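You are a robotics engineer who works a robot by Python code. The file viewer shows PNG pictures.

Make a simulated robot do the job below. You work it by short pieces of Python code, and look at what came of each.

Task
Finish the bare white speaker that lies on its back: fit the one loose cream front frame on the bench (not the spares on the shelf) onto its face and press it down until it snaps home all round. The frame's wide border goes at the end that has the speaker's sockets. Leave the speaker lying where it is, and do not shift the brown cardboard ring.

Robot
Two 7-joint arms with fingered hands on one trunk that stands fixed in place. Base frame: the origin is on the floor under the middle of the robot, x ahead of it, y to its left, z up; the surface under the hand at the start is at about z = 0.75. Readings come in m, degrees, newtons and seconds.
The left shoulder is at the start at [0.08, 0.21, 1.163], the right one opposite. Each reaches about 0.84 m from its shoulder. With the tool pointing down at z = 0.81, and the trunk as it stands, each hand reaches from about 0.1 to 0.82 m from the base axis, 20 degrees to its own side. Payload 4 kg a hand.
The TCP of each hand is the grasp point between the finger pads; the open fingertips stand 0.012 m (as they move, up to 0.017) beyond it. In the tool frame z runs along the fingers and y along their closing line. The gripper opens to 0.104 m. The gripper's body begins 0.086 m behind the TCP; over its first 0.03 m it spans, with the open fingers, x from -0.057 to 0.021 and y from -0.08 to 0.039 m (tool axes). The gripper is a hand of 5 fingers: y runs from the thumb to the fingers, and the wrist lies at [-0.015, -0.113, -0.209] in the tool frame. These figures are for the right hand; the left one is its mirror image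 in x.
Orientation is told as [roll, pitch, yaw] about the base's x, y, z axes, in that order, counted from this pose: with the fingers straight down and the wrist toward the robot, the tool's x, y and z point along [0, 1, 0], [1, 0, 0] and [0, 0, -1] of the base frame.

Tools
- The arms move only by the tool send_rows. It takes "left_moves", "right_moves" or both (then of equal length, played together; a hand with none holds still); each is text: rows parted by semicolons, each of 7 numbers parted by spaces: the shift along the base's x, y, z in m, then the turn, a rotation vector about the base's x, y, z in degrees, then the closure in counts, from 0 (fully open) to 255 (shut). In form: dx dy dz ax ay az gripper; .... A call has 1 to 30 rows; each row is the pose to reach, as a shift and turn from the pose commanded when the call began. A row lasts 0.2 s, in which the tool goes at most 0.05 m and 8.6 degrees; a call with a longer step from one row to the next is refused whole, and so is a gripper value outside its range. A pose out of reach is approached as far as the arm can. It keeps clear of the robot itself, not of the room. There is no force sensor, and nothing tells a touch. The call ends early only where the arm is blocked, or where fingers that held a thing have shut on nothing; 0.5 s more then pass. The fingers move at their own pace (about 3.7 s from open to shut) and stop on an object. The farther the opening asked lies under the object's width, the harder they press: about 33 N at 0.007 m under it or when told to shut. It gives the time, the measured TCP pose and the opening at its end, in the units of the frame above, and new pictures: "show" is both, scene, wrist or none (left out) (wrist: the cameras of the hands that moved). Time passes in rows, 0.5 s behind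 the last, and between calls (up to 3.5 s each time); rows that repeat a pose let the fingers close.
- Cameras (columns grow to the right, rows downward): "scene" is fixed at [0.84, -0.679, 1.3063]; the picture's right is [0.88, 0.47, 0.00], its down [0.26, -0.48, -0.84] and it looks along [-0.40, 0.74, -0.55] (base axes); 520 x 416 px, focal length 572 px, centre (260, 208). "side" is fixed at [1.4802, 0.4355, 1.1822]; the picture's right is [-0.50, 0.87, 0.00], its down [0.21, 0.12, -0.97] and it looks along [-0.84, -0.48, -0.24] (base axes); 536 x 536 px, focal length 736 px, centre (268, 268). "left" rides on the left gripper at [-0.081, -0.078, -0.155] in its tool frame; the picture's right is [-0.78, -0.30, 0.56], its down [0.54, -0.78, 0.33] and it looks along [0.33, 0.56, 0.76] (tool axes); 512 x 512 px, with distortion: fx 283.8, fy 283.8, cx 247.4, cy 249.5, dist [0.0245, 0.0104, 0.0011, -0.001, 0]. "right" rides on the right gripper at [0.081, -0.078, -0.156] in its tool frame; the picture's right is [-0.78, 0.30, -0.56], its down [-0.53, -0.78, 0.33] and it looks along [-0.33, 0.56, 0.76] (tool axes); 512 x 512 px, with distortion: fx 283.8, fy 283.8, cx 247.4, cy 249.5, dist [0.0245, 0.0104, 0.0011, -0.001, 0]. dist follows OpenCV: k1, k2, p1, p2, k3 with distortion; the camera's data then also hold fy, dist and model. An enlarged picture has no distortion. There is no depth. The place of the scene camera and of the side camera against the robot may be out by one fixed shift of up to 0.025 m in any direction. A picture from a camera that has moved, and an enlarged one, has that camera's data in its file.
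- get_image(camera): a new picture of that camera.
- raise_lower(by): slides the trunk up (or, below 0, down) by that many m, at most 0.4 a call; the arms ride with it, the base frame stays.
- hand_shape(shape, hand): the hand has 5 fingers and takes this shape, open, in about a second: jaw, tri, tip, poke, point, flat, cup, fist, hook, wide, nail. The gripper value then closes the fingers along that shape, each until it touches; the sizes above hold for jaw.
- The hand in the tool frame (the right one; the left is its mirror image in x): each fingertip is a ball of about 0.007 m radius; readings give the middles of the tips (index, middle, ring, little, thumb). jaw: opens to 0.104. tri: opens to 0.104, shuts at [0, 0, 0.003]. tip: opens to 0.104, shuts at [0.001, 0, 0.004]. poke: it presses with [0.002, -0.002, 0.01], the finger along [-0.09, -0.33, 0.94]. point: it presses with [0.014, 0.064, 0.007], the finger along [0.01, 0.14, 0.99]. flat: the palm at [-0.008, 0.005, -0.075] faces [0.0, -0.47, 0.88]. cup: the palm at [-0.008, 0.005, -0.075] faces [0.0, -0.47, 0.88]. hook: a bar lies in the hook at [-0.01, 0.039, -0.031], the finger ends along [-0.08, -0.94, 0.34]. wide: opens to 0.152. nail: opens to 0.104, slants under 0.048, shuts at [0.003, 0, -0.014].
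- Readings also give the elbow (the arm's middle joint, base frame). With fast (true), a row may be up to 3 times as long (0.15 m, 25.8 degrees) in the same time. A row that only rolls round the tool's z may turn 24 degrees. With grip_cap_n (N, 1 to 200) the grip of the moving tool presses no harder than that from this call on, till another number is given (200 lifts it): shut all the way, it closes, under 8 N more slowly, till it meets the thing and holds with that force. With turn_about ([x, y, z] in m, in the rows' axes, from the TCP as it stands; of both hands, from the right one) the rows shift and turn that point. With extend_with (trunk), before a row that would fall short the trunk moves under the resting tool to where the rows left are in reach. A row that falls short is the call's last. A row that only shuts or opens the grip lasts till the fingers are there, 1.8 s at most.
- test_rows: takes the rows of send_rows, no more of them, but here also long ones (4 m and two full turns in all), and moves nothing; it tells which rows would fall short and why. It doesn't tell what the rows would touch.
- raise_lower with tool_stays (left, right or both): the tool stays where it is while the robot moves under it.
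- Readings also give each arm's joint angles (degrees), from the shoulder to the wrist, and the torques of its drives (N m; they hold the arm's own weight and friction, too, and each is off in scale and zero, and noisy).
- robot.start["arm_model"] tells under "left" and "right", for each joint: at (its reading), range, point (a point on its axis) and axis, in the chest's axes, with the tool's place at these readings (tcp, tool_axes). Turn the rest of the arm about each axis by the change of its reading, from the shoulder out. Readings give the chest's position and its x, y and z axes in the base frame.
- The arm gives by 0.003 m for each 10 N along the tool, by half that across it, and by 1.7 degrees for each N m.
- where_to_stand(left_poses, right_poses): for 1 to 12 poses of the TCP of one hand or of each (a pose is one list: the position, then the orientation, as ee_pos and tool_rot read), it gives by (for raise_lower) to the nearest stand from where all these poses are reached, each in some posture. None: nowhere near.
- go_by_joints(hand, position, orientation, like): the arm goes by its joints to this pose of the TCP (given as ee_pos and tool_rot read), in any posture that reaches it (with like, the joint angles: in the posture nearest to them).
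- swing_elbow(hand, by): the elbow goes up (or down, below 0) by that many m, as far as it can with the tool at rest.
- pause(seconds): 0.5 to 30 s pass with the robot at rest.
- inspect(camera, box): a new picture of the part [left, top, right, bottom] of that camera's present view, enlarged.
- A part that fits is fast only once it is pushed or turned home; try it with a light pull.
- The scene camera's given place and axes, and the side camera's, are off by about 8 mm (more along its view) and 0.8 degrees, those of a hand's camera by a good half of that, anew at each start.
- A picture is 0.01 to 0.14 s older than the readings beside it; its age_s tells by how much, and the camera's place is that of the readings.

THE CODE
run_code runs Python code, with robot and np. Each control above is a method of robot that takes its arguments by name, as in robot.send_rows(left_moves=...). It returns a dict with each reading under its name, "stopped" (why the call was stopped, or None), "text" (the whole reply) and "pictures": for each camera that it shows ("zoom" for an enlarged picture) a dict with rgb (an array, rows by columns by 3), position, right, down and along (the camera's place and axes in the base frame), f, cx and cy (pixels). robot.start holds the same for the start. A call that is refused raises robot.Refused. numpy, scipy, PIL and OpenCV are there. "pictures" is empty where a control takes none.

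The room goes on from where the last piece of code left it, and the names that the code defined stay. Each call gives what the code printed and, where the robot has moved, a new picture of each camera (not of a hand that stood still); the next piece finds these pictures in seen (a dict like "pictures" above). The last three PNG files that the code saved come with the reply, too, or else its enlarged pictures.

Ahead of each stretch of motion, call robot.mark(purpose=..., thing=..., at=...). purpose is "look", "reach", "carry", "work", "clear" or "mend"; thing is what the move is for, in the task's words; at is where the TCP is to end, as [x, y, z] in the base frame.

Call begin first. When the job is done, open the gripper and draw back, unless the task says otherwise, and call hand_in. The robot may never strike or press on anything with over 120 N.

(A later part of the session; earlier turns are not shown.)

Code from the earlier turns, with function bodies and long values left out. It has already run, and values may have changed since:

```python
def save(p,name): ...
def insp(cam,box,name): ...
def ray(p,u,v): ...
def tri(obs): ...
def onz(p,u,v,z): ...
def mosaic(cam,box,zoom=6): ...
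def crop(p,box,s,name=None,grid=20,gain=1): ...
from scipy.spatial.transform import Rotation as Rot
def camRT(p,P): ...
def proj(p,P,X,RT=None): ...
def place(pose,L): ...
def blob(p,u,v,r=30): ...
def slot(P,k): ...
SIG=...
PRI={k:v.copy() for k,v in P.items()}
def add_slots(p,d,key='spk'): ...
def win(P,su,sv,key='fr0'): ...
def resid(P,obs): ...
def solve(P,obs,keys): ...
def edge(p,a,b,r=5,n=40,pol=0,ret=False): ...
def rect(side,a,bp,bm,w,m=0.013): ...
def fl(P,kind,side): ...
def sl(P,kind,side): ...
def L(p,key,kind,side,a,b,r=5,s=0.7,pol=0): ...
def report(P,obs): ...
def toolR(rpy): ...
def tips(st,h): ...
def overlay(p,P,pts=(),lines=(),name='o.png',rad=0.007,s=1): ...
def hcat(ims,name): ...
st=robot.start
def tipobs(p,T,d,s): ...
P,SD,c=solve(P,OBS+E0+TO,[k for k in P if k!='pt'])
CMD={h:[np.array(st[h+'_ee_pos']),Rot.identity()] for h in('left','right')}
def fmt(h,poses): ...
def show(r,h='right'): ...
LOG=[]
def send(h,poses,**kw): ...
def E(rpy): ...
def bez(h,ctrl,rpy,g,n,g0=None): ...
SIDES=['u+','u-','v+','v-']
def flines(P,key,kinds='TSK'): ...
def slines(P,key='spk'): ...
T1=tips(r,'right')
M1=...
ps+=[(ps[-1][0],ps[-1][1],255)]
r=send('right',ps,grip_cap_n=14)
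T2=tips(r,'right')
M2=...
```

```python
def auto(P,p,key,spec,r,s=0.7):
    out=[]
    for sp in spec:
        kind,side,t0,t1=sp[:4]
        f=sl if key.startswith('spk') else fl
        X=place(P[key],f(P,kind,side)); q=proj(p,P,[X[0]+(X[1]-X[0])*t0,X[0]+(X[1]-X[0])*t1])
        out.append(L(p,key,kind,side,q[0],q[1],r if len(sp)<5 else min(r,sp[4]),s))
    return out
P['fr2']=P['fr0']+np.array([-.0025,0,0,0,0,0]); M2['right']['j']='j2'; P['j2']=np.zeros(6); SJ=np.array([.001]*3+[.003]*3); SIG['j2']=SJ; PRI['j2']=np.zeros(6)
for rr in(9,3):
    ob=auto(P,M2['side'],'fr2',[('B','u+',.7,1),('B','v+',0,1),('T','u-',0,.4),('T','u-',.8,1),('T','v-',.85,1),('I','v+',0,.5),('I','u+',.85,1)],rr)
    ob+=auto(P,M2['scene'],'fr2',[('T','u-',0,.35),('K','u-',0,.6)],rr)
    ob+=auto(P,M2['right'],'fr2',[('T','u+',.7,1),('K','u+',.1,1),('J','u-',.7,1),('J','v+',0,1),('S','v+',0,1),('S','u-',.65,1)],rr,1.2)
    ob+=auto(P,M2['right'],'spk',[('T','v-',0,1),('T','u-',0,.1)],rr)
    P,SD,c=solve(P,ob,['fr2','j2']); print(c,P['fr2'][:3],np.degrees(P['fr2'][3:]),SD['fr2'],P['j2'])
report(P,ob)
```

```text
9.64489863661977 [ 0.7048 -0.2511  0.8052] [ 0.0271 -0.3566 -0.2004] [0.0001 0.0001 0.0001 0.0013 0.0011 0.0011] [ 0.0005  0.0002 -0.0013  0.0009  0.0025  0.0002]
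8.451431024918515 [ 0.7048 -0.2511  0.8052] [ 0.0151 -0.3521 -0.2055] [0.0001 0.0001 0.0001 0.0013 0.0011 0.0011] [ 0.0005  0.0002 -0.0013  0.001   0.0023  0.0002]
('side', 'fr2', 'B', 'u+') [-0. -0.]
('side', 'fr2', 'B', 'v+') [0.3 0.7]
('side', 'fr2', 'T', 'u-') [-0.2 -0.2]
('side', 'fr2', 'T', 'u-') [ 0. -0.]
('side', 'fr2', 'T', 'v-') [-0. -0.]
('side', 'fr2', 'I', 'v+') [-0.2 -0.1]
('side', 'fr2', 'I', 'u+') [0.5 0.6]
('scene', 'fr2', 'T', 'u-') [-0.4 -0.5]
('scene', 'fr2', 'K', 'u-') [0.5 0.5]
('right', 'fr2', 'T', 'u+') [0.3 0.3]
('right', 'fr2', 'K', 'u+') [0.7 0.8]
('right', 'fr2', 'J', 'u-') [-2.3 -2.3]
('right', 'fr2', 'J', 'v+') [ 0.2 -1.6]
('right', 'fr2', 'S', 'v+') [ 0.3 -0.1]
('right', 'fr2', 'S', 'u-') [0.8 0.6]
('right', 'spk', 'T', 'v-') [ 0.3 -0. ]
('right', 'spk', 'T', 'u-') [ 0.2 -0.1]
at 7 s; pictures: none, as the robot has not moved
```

```python
def RP(pose): return Rot.from_euler('ZYX',pose[3:6])
def goal(frpose,h,cmd=None):
    p,r=cmd or CMD['right']; dR=RP(P['spk'])*RP(frpose).inv()
    return P['spk'][:3]+[0,0,h]+dR.apply(p-frpose[:3]),dR*r
gp,gr=goal(P['fr2'],0.0165); print(gp,gr.as_euler('xyz',degrees=True))
p0=CMD['right'][0]
ps=bez('right',[p0+[0,0,.035],p0+[0,0,.055],gp+[0,0,.04],gp+[0,0,.025],gp],gr,255,20)
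# turn only once clear of the ring
r0=CMD['right'][1]; rv=(gr*r0.inv()).as_rotvec()
ps=[(p,Rot.from_rotvec(rv*np.clip((p[1]-p0[1])/(gp[1]-p0[1]),0,1))*r0,g) for p,_,g in ps]
print(np.array([p for p,_,_ in ps]))
robot.mark(purpose='carry',thing='loose cream front frame',at=[float(x) for x in gp-[0,0,.008]])
r=send('right',ps); r3=r; T3=tips(r,'right')
P['fr3']=P['spk']+np.array([0,0,.0165,0,0,0])
def shots(rb=(60,150,345,450)): return {'scene':mosaic('scene',[325,215,450,345]),'side':mosaic('side',[160,325,305,430]),'left':mosaic('left',[295,60,460,210]),'right':mosaic('right',rb,4)}
M3=shots()
for k in('side','left','right'): overlay(M3[k],P,[],flines(P,'fr3','T')+slines(P),name=k+'.png')
```

```text
[ 0.708  -0.0439  0.8188] [ 0.1963  0.3583 19.9285]
[[ 0.7075 -0.245   0.8038]
 [ 0.7075 -0.245   0.8073]
 [ 0.7075 -0.2446  0.8126]
 [ 0.7075 -0.2431  0.819 ]
 [ 0.7075 -0.239   0.8261]
 [ 0.7075 -0.2307  0.833 ]
 [ 0.7076 -0.2169  0.8393]
 [ 0.7076 -0.1971  0.8444]
 [ 0.7077 -0.1722  0.8479]
 [ 0.7078 -0.1444  0.8497]
 [ 0.7078 -0.1167  0.8497]
 [ 0.7079 -0.0918  0.848 ]
 [ 0.708  -0.072   0.8448]
 [ 0.708  -0.0582  0.8406]
 [ 0.708  -0.0499  0.8357]
 [ 0.708  -0.0458  0.8307]
 [ 0.708  -0.0443  0.826 ]
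 [ 0.708  -0.0439  0.8222]
 [ 0.708  -0.0439  0.8197]
 [ 0.708  -0.0439  0.8188]]
t 11.1 stopped None cmd [ 0.708  -0.0439  0.8188] [ 0.1963  0.3583 19.9285]
  ee_pos [0.7084, -0.0423, 0.82]
  tool_rot [0.3, 0.3, 19.8]
  finger_gap 0.0987
  fingertips [[0.0065, 0.0593, 0.0027], [-0.0112, 0.0581, 0.0042], [-0.0281, 0.0582, -0.0002], [-0.0429, 0.0529, -0.0165], [-0.0001, -0.0615, 0.0013]]
  joint angles [-8.3, 57.0, -12.0, 39.1, 13.1, -58.8, -4.5]
  joint torques [1.09, 21.46, -0.08, 5.71, 0.02, 0.92, -0.06]
  chest [0.0032, 0.0004, 1.1612]
at 11 s; pictures: scene, right, side, side.png, left.png, right.png
```

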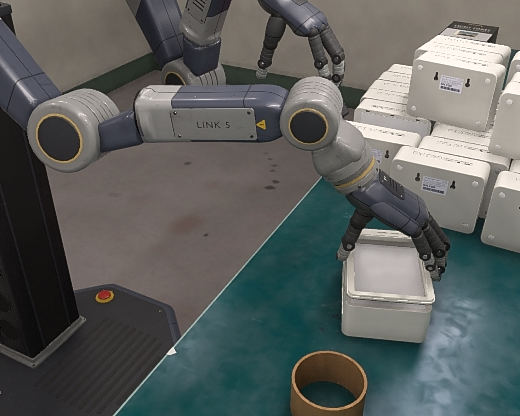

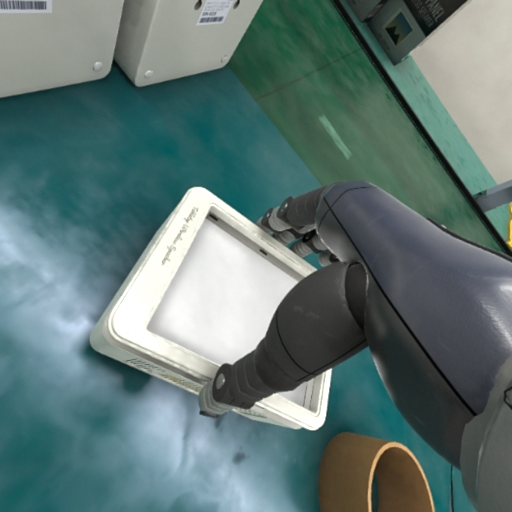

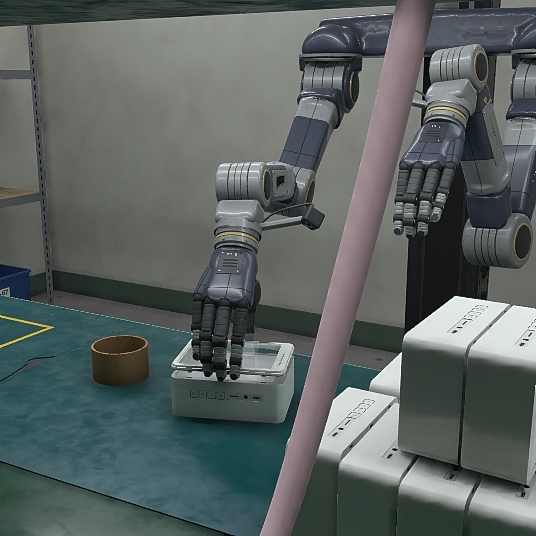

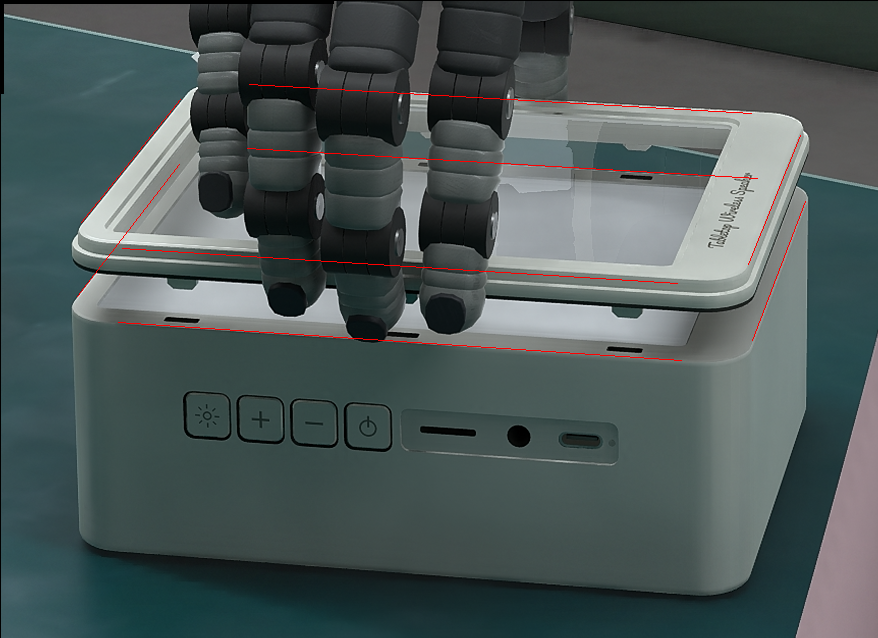

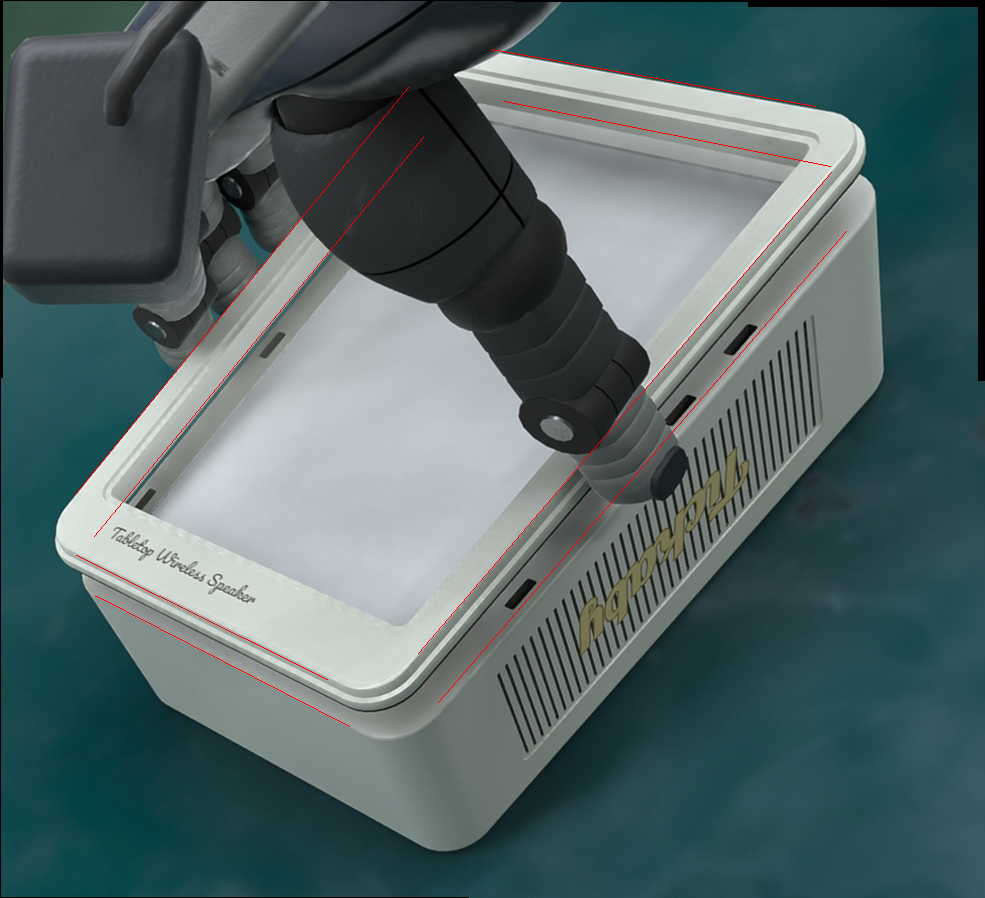

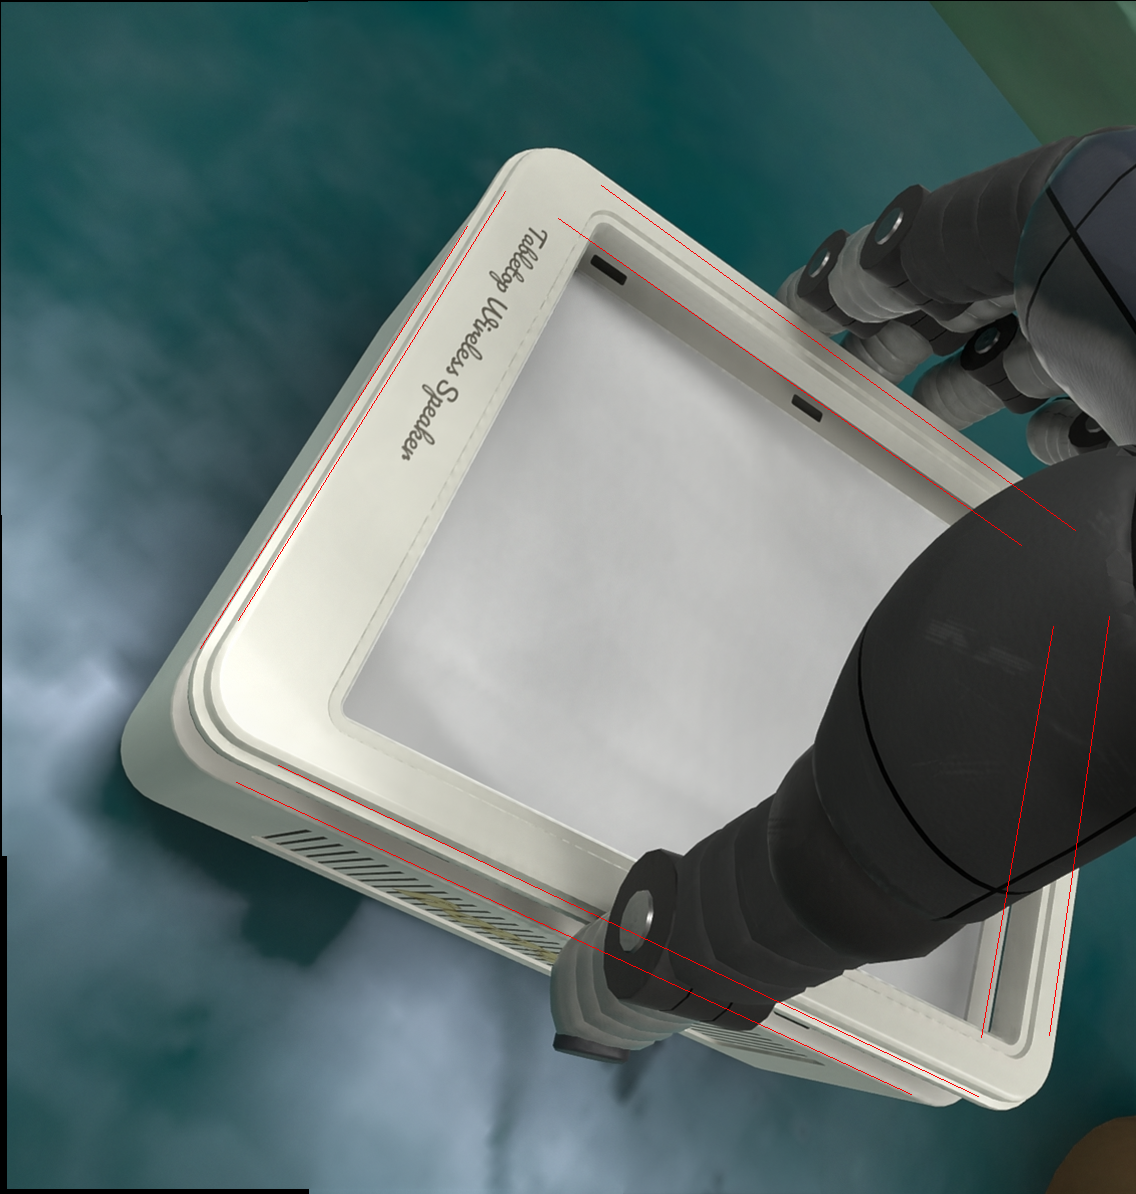

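```python
def rel(P,key,sk='spk'):
    R=RP(P[sk]); return R.inv().apply(P[key][:3]-P[sk][:3])*1000,(R.inv()*RP(P[key])).as_euler('xyz',degrees=True)
def newj(p,name):
    p['j']=name;P[name]=np.zeros(6);PRI[name]=np.zeros(6);SIG[name]=SJ
newj(M3['left'],'j3l');newj(M3['right'],'j3r')
base=add_slots(M3['left'],{'n1':(520,594),'n3':(740,339),'f2':(272,345)})+add_slots(M3['right'],{'f1':(608,270),'f2':(807,408)})
base=[(o[0],o[1],o[2],o[3],1.2) for o in base]; print([o[3] for o in base])
for rr in(6,3):
    ob=base+auto(P,M3['side'],'fr3',[('B','u+',.72,1),('B','u+',0,.22),('T','u-',.7,1),('T','v-',0,.9),('I','v+',0,.9),('K','u-',.55,.9)],rr)
    ob+=auto(P,M3['scene'],'fr3',[('T','u-',0,.3),('B','v-',0,1),('T','v+',0.2,.6)],rr)
    ob+=auto(P,M3['left'],'fr3',[('T','u+',.65,1),('T','v-',0,.9),('B','v+',0,1,3),('B','u-',.75,1,3),('B','u-',0,.4,3)],rr)
    ob+=auto(P,M3['left'],'spk',[('T','v+',0,1),('B','v+',0,1),('B','u-',0,1)],rr,1.5)
    ob+=auto(P,M3['right'],'fr3',[('T','u+',.7,1),('T','v-',0,.3)],rr+6 if rr>3 else 3,1.2)
    P,SD,c=solve(P,ob,['fr3','j3l','j3r']); print(c,rel(P,'fr3'),SD['fr3'],P['j3l'],P['j3r'])
report(P,ob)
for k in('side','left','scene'): overlay(M3[k],P,[],flines(P,'fr3','TB')+slines(P),name=k+'.png',s=1.5)
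```

```text
[array([519.5369, 591.5486]), array([739.7557, 339.3402]), array([275.2185, 331.151 ]), array([620.7569, 283.7866]), array([820.529 , 410.2819])]
90.322389939397 (array([ 0.2657,  0.295 , 16.9453]), array([ 0.2397,  0.0565, -0.1765])) [0.0001 0.0001 0.0001 0.0015 0.0011 0.001 ] [ 0.0003  0.0014  0.0001 -0.0015 -0.0007 -0.0007] [-0.0018  0.0014  0.0009  0.      0.0037  0.0019]
86.0550978813114 (array([ 0.2553,  0.3173, 16.9404]), array([ 0.2319,  0.0605, -0.1676])) [0.0001 0.0001 0.0001 0.0015 0.0011 0.001 ] [ 0.0004  0.0014  0.     -0.0018 -0.0006 -0.0005] [-0.0019  0.0014  0.0009 -0.0001  0.0037  0.002 ]
left [-0.3  1.3]
left [-1.1 -0.4]
left [-4.  13.5]
right [ 0.8 -9.2]
right [-4.9  0.9]
('side', 'fr3', 'B', 'u+') [1.1 1.4]
('side', 'fr3', 'B', 'u+') [0.2 0.3]
('side', 'fr3', 'T', 'u-') [0.  0.4]
('side', 'fr3', 'T', 'v-') [ 0.5 -0.1]
('side', 'fr3', 'I', 'v+') [2.7 2.1]
('side', 'fr3', 'K', 'u-') [-0.4  0.1]
('scene', 'fr3', 'T', 'u-') [-2.1 -2.5]
('scene', 'fr3', 'B', 'v-') [-0.5 -3. ]
('scene', 'fr3', 'T', 'v+') [ 0.6 -0.6]
('left', 'fr3', 'T', 'u+') [2.2 0.7]
('left', 'fr3', 'T', 'v-') [-0.7 -1.1]
('left', 'fr3', 'B', 'v+') [ 1.1 -0.2]
('left', 'fr3', 'B', 'u-') [-0.1 -0.8]
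('left', 'fr3', 'B', 'u-') [ 1.7 -0.5]
('left', 'spk', 'T', 'v+') [-2.1 -2. ]
('left', 'spk', 'B', 'v+') [-0.2  0.1]
('left', 'spk', 'B', 'u-') [-1.8 -1.4]
('right', 'fr3', 'T', 'u+') [ 2.  -0.1]
('right', 'fr3', 'T', 'v-') [-0.4 -1.5]
at 11 s; pictures: side.png, left.png, scene.png
```

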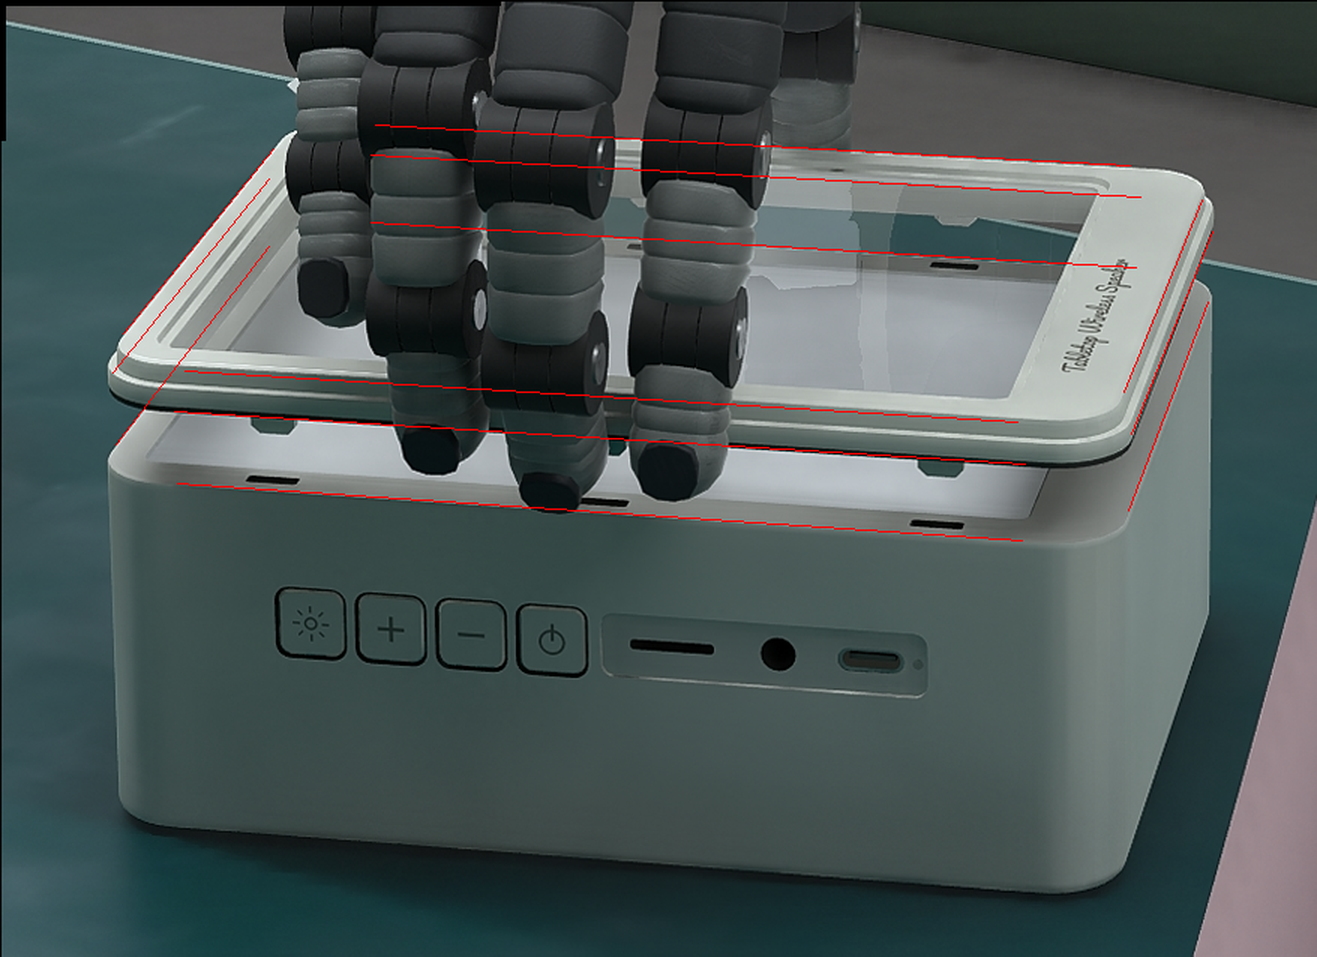

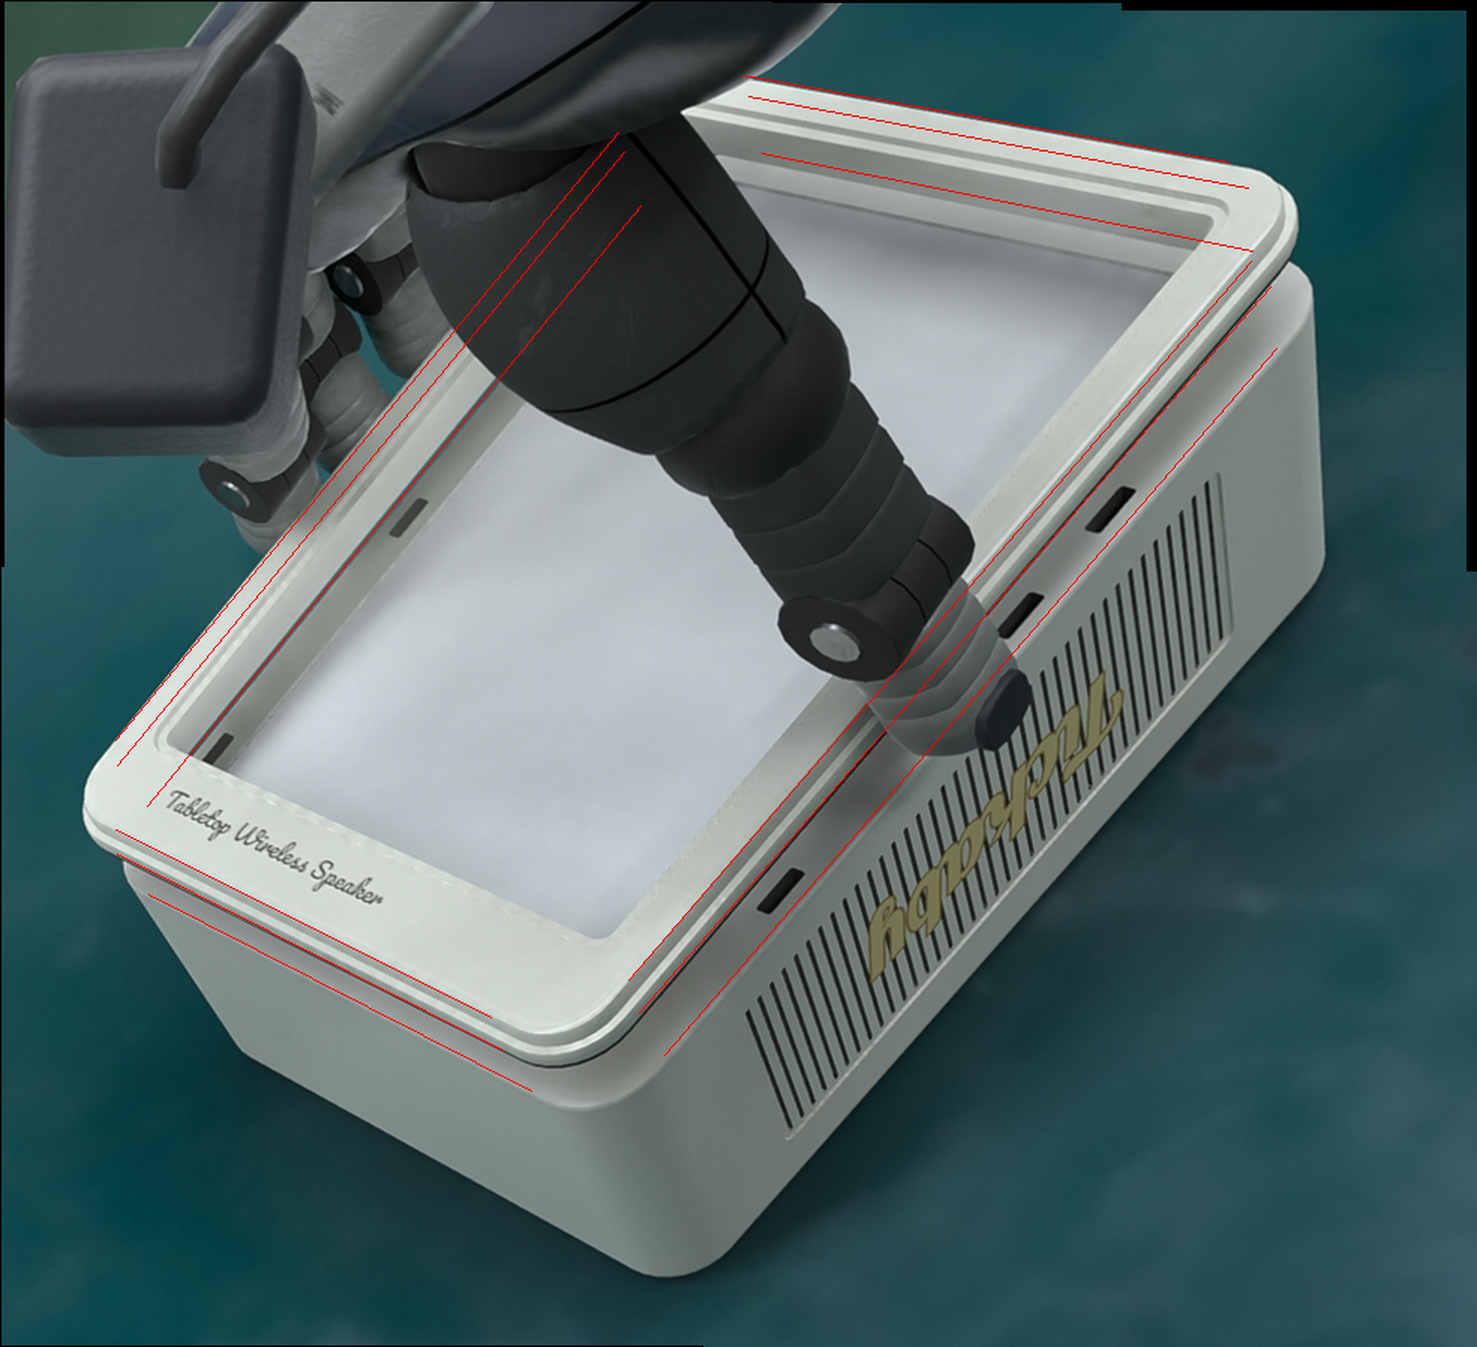

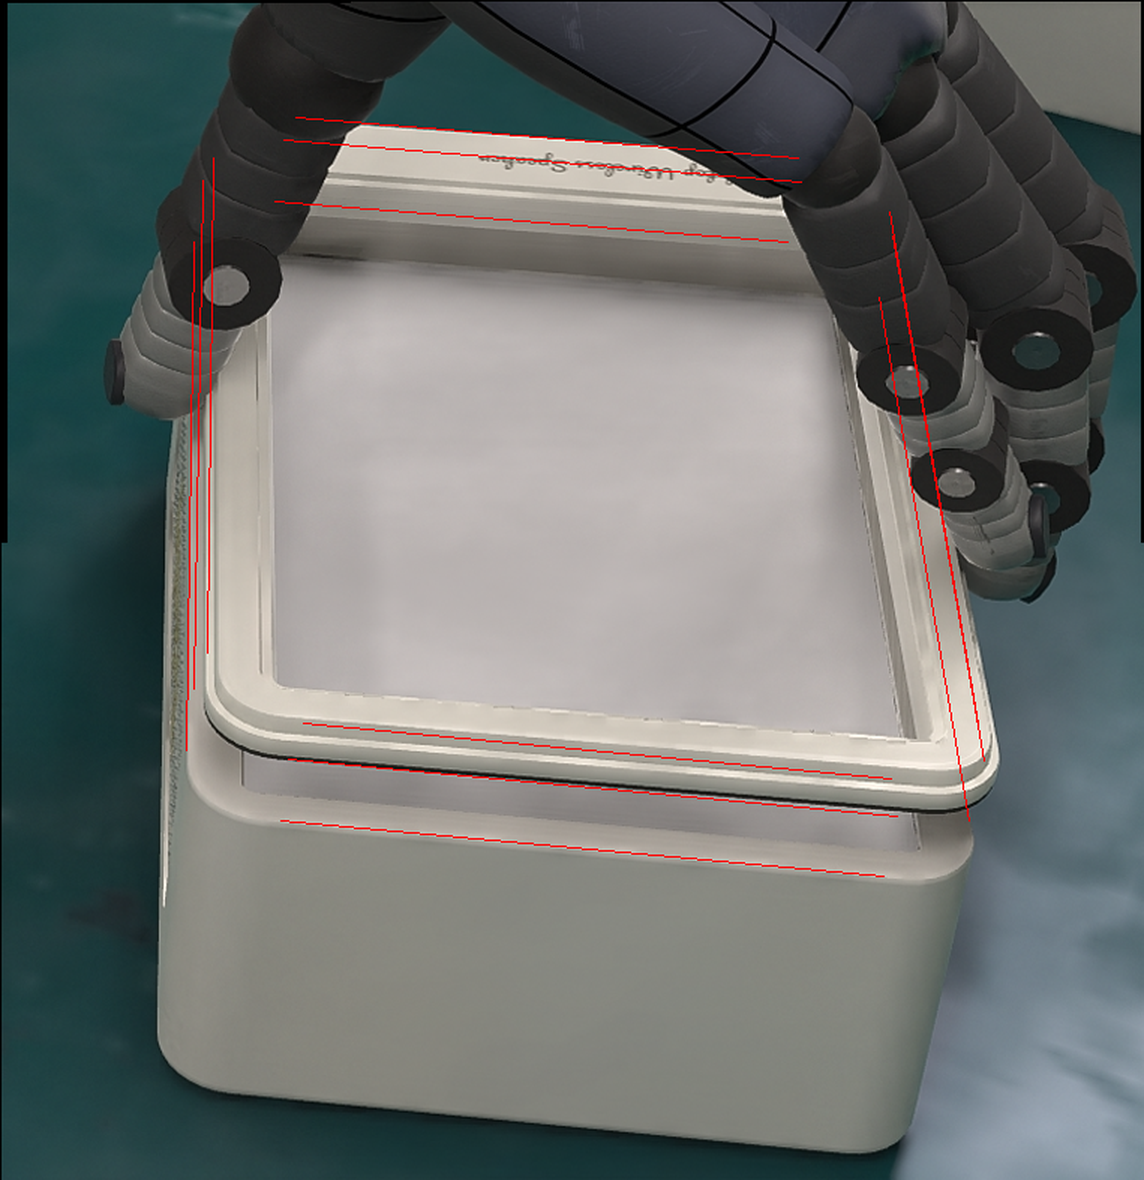

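```python
def auto(P,p,key,spec,r,s=0.7):
    out=[]
    for sp in spec:
        kind,side,t0,t1=sp[:4]
        f=sl if key.startswith('spk') else fl
        X=place(P[key],f(P,kind,side)); q=proj(p,P,[X[0]+(X[1]-X[0])*t0,X[0]+(X[1]-X[0])*t1])
        pol=0
        if kind in 'BST':
            c=proj(p,P,P[key][:3])[0]; d=q[1]-q[0]; pol=np.sign((c-q[0])@[-d[1],d[0]])
        out.append(L(p,key,kind,side,q[0],q[1],r if len(sp)<5 else min(r,sp[4]),s,pol))
    return out
def mslots(p,d,key='spk'): return [(p,'pt',(lambda P,k=k:place(P[key],slot(P,k))),np.array(uv),1.2) for k,uv in d.items()]
base=mslots(M3['left'],{'n1':(520,593.5),'n3':(740,339.3),'f2':(272,345)})+mslots(M3['right'],{'f1':(608,269.5),'f2':(806.5,408)})
for rr in(5,3):
    ob=base+auto(P,M3['side'],'fr3',[('B','u+',.72,1),('B','u+',0,.22),('S','u+',.72,1,3),('S','u+',0,.22,3),('T','u-',.7,1),('T','v-',0,.9),('I','v+',0,.9),('K','u-',.55,.9),('I','u+',.72,1)],rr)
    ob+=auto(P,M3['scene'],'fr3',[('T','u-',0,.3),('B','v-',0,1),('S','v-',0,1),('T','v+',0.2,.4),('S','u+',0,.2),('J','v+',0.1,.8)],rr)
    ob+=auto(P,M3['left'],'fr3',[('T','u+',.65,1),('T','v-',0,.9),('B','v+',0,1,3),('B','u-',.75,1,3),('B','u-',0,.4,3)],rr)
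    ob+=auto(P,M3['left'],'spk',[('T','v+',0,1),('B','v+',0,1),('B','u-',0,1)],rr,1.5)
    ob+=auto(P,M3['right'],'fr3',[('T','u+',.7,1),('T','v-',0,.3)],rr,1.2)
    ob+=auto(P,M3['scene'],'spk',[('T','v-',0,1)],rr)+auto(P,M3['side'],'spk',[('T','u+',0.6,1)],rr)
    P,SD,c=solve(P,ob,['fr3','j3l','j3r']); print(c,rel(P,'fr3'),SD['fr3'],P['j3l'],P['j3r'])
report(P,ob)
```

```text
80.44348152934946 (array([ 0.3755,  0.154 , 17.2459]), array([ 0.2099, -0.2825, -0.0938])) [0.0001 0.0001 0.     0.0012 0.0009 0.0008] [-0.0003  0.0012  0.0005  0.0002 -0.002  -0.0024] [ 0.0003 -0.0004 -0.0012  0.0013 -0.     -0.0019]
noisy scene fr3 S v- 0.64
52.974189298804625 (array([ 0.3738,  0.0806, 17.2583]), array([ 0.2167, -0.2895, -0.1595])) [0.0001 0.0001 0.     0.0012 0.0009 0.0007] [-0.0003  0.0013  0.0006  0.0008 -0.002  -0.0033] [ 0.0003 -0.0004 -0.0011  0.0014  0.     -0.002 ]
left [-1.1 -0.1]
left [-3.   0.2]
left [-1.5  1.9]
right [0.7 0. ]
right [ 0.2 -0.3]
('side', 'fr3', 'B', 'u+') [0.1 0.4]
('side', 'fr3', 'B', 'u+') [-0.8 -0.5]
('side', 'fr3', 'S', 'u+') [0.  0.4]
('side', 'fr3', 'S', 'u+') [-0.8 -0.5]
('side', 'fr3', 'T', 'u-') [-0.2  0.1]
('side', 'fr3', 'T', 'v-') [-0.6 -2.4]
('side', 'fr3', 'I', 'v+') [2.  0.3]
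('side', 'fr3', 'K', 'u-') [-0.5  0. ]
('side', 'fr3', 'I', 'u+') [0.4 0.6]
('scene', 'fr3', 'T', 'u-') [-2.1 -2.7]
('scene', 'fr3', 'B', 'v-') [2.1 0.3]
('scene', 'fr3', 'S', 'v-') [-3.2  1.4]
('scene', 'fr3', 'T', 'v+') [0.5 0.3]
('scene', 'fr3', 'S', 'u+') [0.5 0.6]
('scene', 'fr3', 'J', 'v+') [-0.  -0.7]
('left', 'fr3', 'T', 'u+') [1.2 0.4]
('left', 'fr3', 'T', 'v-') [-0.8 -1.2]
('left', 'fr3', 'B', 'v+') [0.6 0. ]
('left', 'fr3', 'B', 'u-') [-0.2 -0.9]
('left', 'fr3', 'B', 'u-') [1.9 0.7]
('left', 'spk', 'T', 'v+') [-1.7 -0.3]
('left', 'spk', 'B', 'v+') [-0.3  1. ]
('left', 'spk', 'B', 'u-') [-2.7 -0.8]
('right', 'fr3', 'T', 'u+') [ 1.1 -0.4]
('right', 'fr3', 'T', 'v-') [ 0.6 -0.2]
('scene', 'spk', 'T', 'v-') [0.4 0.6]
('side', 'spk', 'T', 'u+') [0.1 2.1]
at 11 s; pictures: none, as the robot has not moved
```

```python
fe=P['fr3'].copy(); fe[3:]=(RP(P['spk'])*E([.2,-.15,-.15])).as_euler('ZYX')
gp,gr=goal(fe,0.007); print(gp,gr.as_euler('xyz',degrees=True))
robot.mark(purpose='carry',thing='loose cream front frame',at=[float(x) for x in gp])
r=send('right',bez('right',[gp+[0,0,.007],gp+[0,0,.004],gp],gr,255,6)); r4=r
M4=shots()
P['fr4']=P['spk']+np.array([0,0,.008,0,0,0])
for k in('side','left','scene'): overlay(M4[k],P,[],[],name=k+'.png',s=1.5)
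```

```text
[ 0.7077 -0.0441  0.8085] [-0.0034  0.5088 20.0767]
t 12.6 stopped None cmd [ 0.7077 -0.0441  0.8085] [-0.0034  0.5088 20.0767]
  ee_pos [0.7077, -0.0433, 0.8088]
  tool_rot [0.2, 0.2, 19.7]
  finger_gap 0.0985
  fingertips [[0.0047, 0.0591, 0.0019], [-0.0112, 0.0581, 0.0042], [-0.0281, 0.0582, -0.0002], [-0.0429, 0.0529, -0.0165], [-0.0013, -0.0606, 0.0007]]
  joint angles [-8.4, 56.6, -12.0, 37.9, 13.1, -57.1, -4.7]
  joint torques [0.37, 17.99, -0.31, 4.19, 0.3, 0.63, 0.0]
  chest [0.0029, 0.0001, 1.1623]
at 13 s; pictures: scene, right, side, side.png, left.png, scene.png
```

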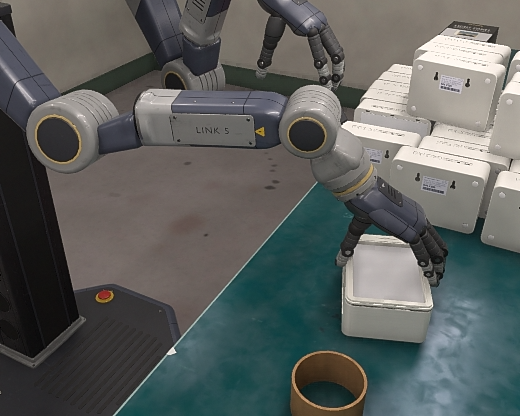

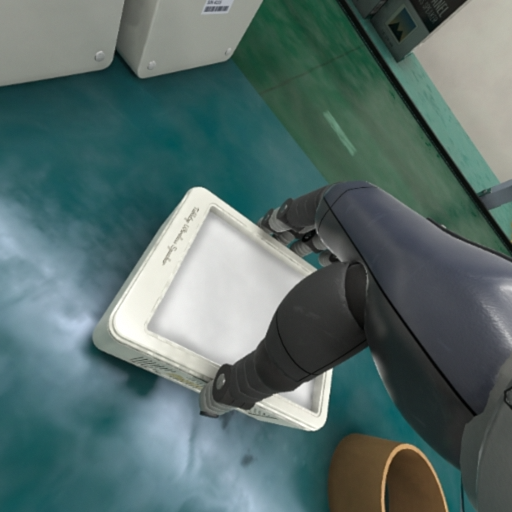

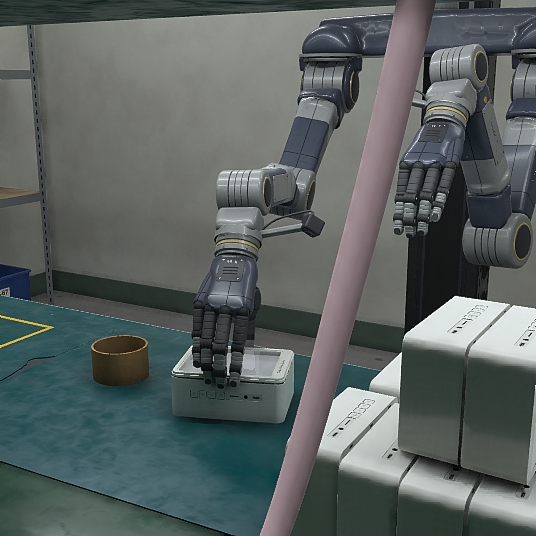

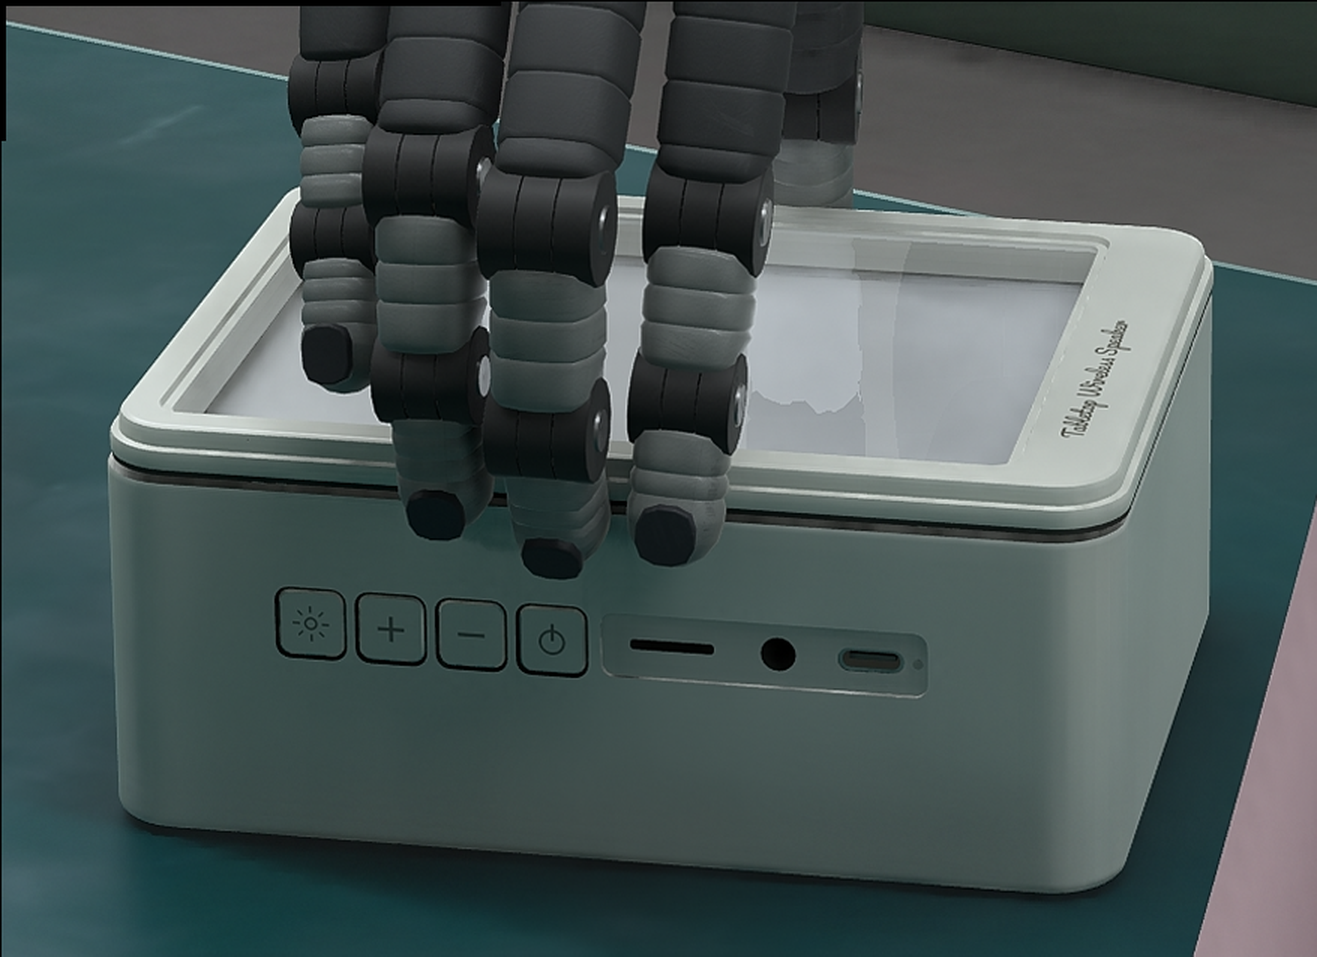

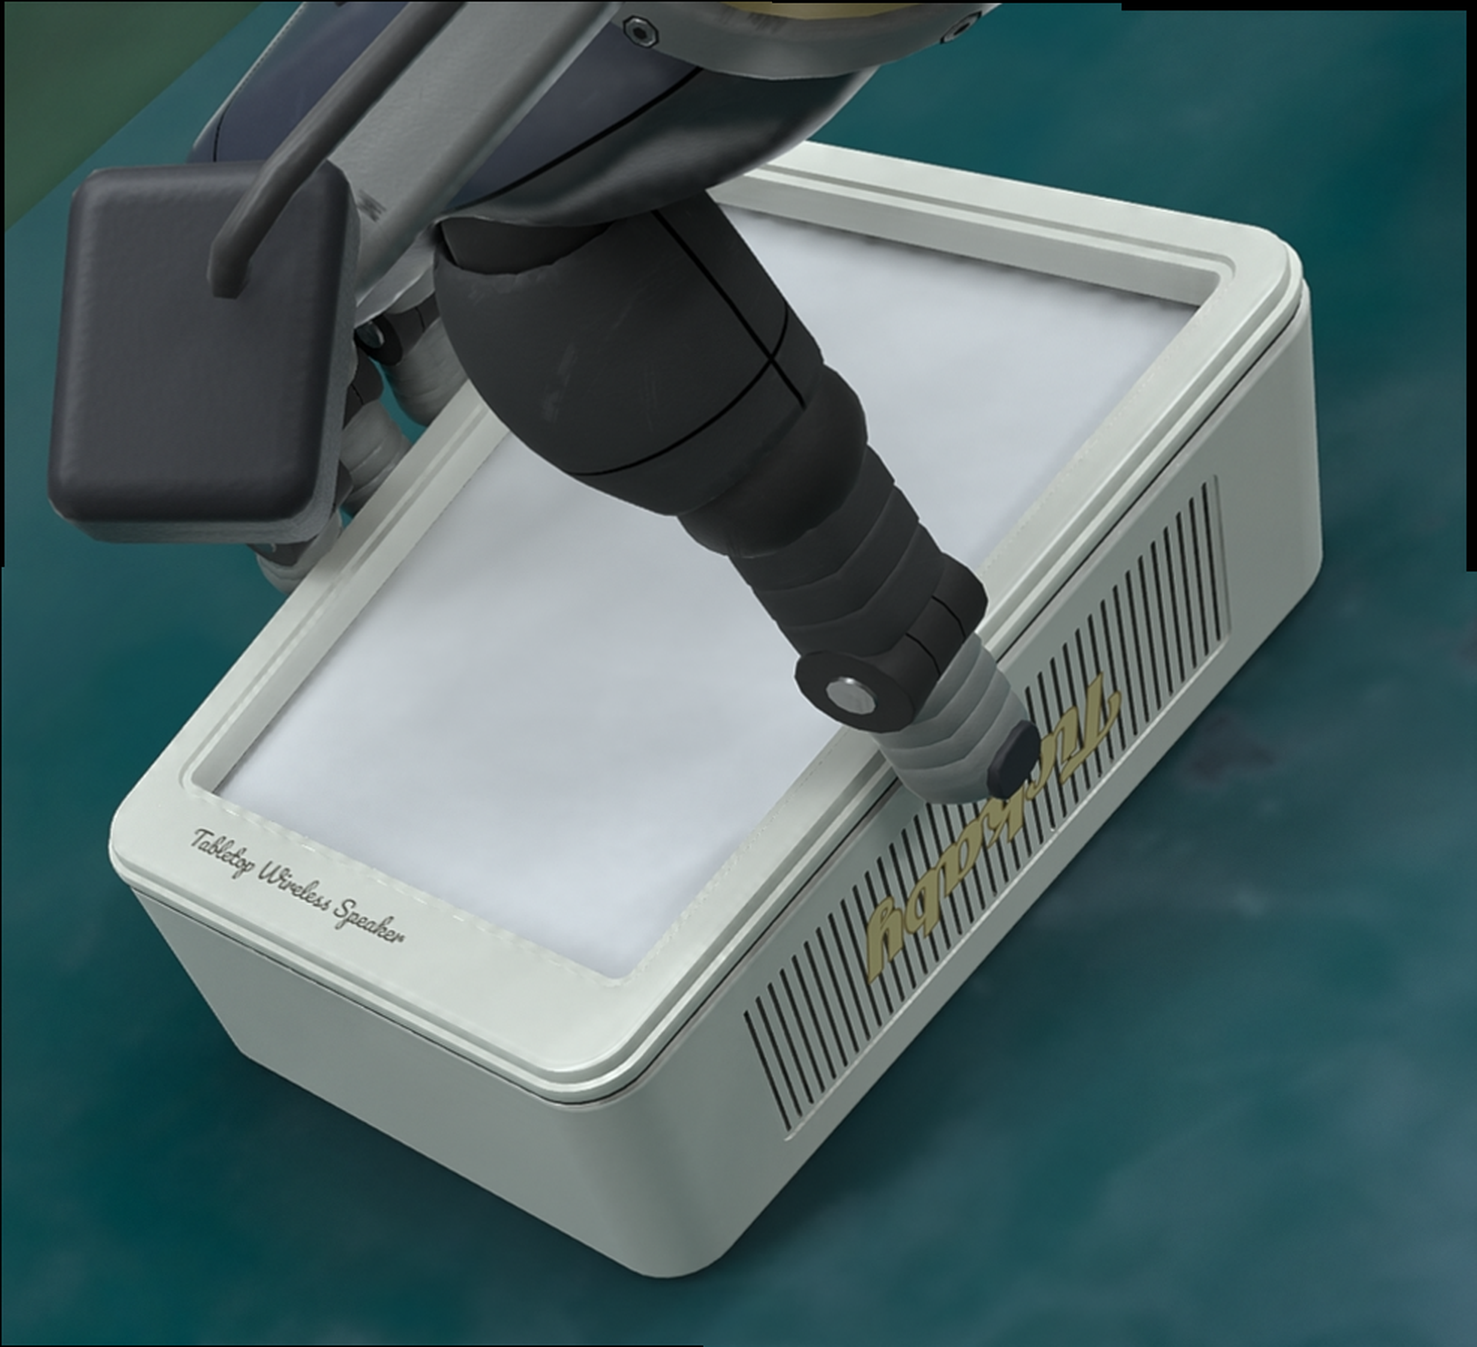

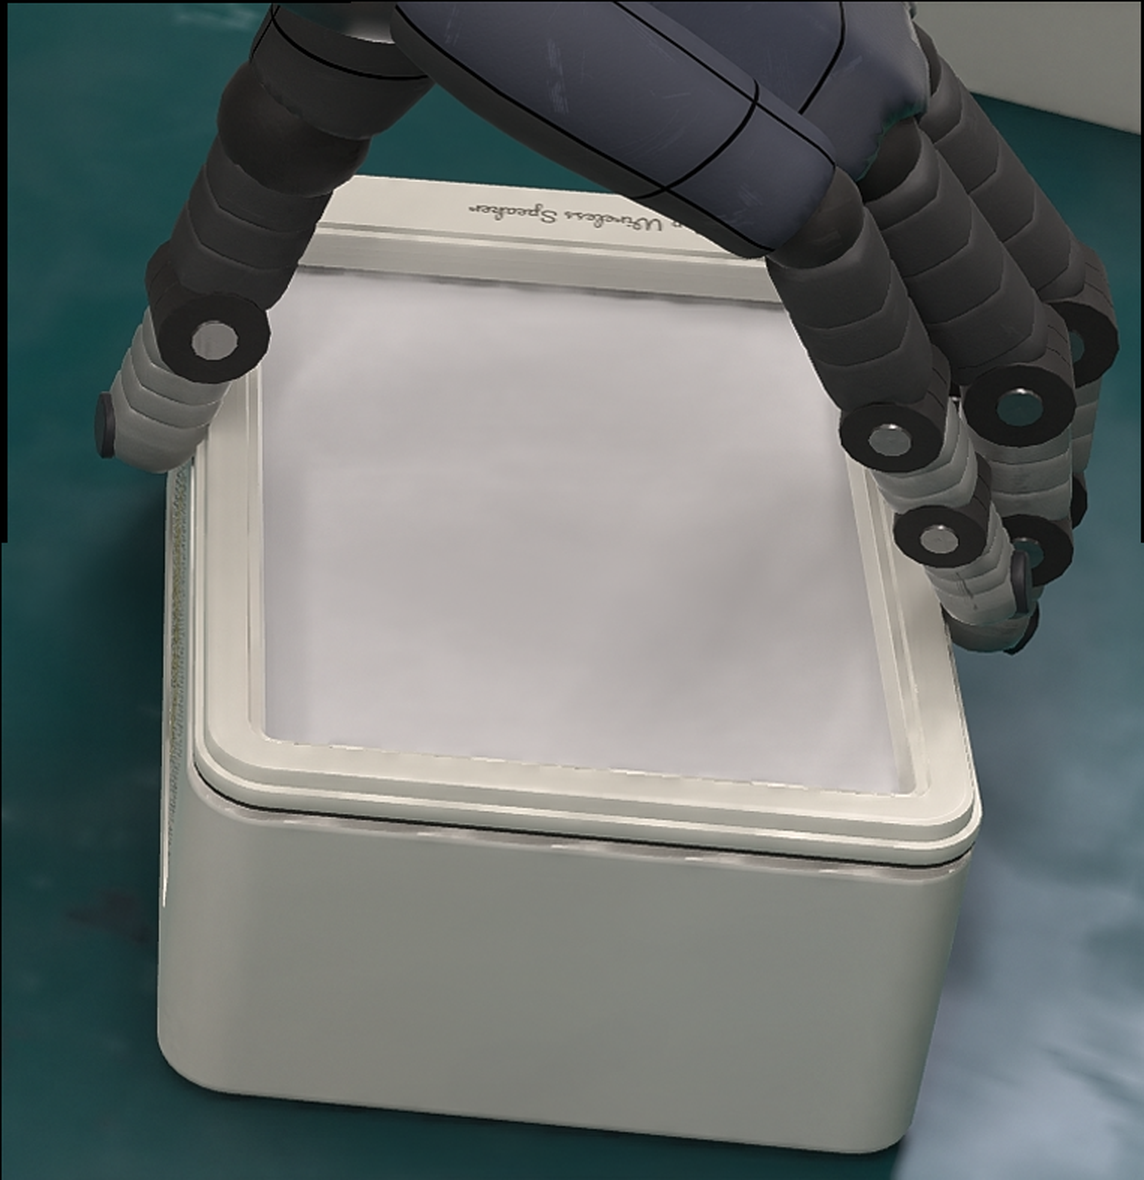

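```python
def fit(M,key,spec,rs=(6,3,3)):
    global P
    newj(M['left'],'j'+key)
    for rr in rs:
        ob=[]
        for c,s in spec.items(): ob+=auto(P,M[c],key,s,rr)
        ob+=auto(P,M['left'],'spk',[('B','v+',0,1),('B','u-',0,1)],rr+2,1.5)
        P,SD,c=solve(P,ob,[key,'j'+key])
    print(round(c,1),rel(P,key)); return ob
SP4={'side':[('B','u+',.72,1),('B','u+',0,.22),('S','u+',.72,1,3),('S','u+',0,.22,3),('T','u-',.65,1),('T','v-',0,.9),('I','u+',.72,1)],
 'scene':[('B','v-',0,1),('T','v+',0.2,.4),('S','u+',0,.2),('J','v+',0.1,.8)],
 'left':[('T','u+',.65,1),('T','v-',0.1,.9),('B','v+',0,1,3),('B','u-',.75,1,3),('B','u-',0,.4,3)]}
report(P,fit(M4,'fr4',SP4))
crop(M4['side'],(60,240,300,360),6,'a.png',gain=1.5);crop(M4['side'],(560,260,800,380),6,'b.png',gain=1.5)
```

```text
36.9 (array([0.4704, 0.7099, 7.753 ]), array([-0.0508,  0.011 , -0.019 ]))
('side', 'fr4', 'B', 'u+') [2.  2.2]
('side', 'fr4', 'B', 'u+') [1.6 1.7]
('side', 'fr4', 'S', 'u+') [1.9 2.1]
('side', 'fr4', 'S', 'u+') [1.5 1.6]
('side', 'fr4', 'T', 'u-') [1.9 2.2]
('side', 'fr4', 'T', 'v-') [-3.4 -4.1]
('side', 'fr4', 'I', 'u+') [2.4 2.5]
('scene', 'fr4', 'B', 'v-') [-1.2 -2. ]
('scene', 'fr4', 'T', 'v+') [1.4 1.3]
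('scene', 'fr4', 'S', 'u+') [1.6 1. ]
('scene', 'fr4', 'J', 'v+') [-2.8 -2.9]
('left', 'fr4', 'T', 'u+') [-3.7 -4.2]
('left', 'fr4', 'T', 'v-') [-3.1 -3.1]
('left', 'fr4', 'B', 'v+') [2.  1.7]
('left', 'fr4', 'B', 'u-') [1.8 1.6]
('left', 'fr4', 'B', 'u-') [2.3 1.9]
('left', 'spk', 'B', 'v+') [1.9 2. ]
('left', 'spk', 'B', 'u-') [-4.9 -4.7]
at 13 s; pictures: a.png, b.png
```

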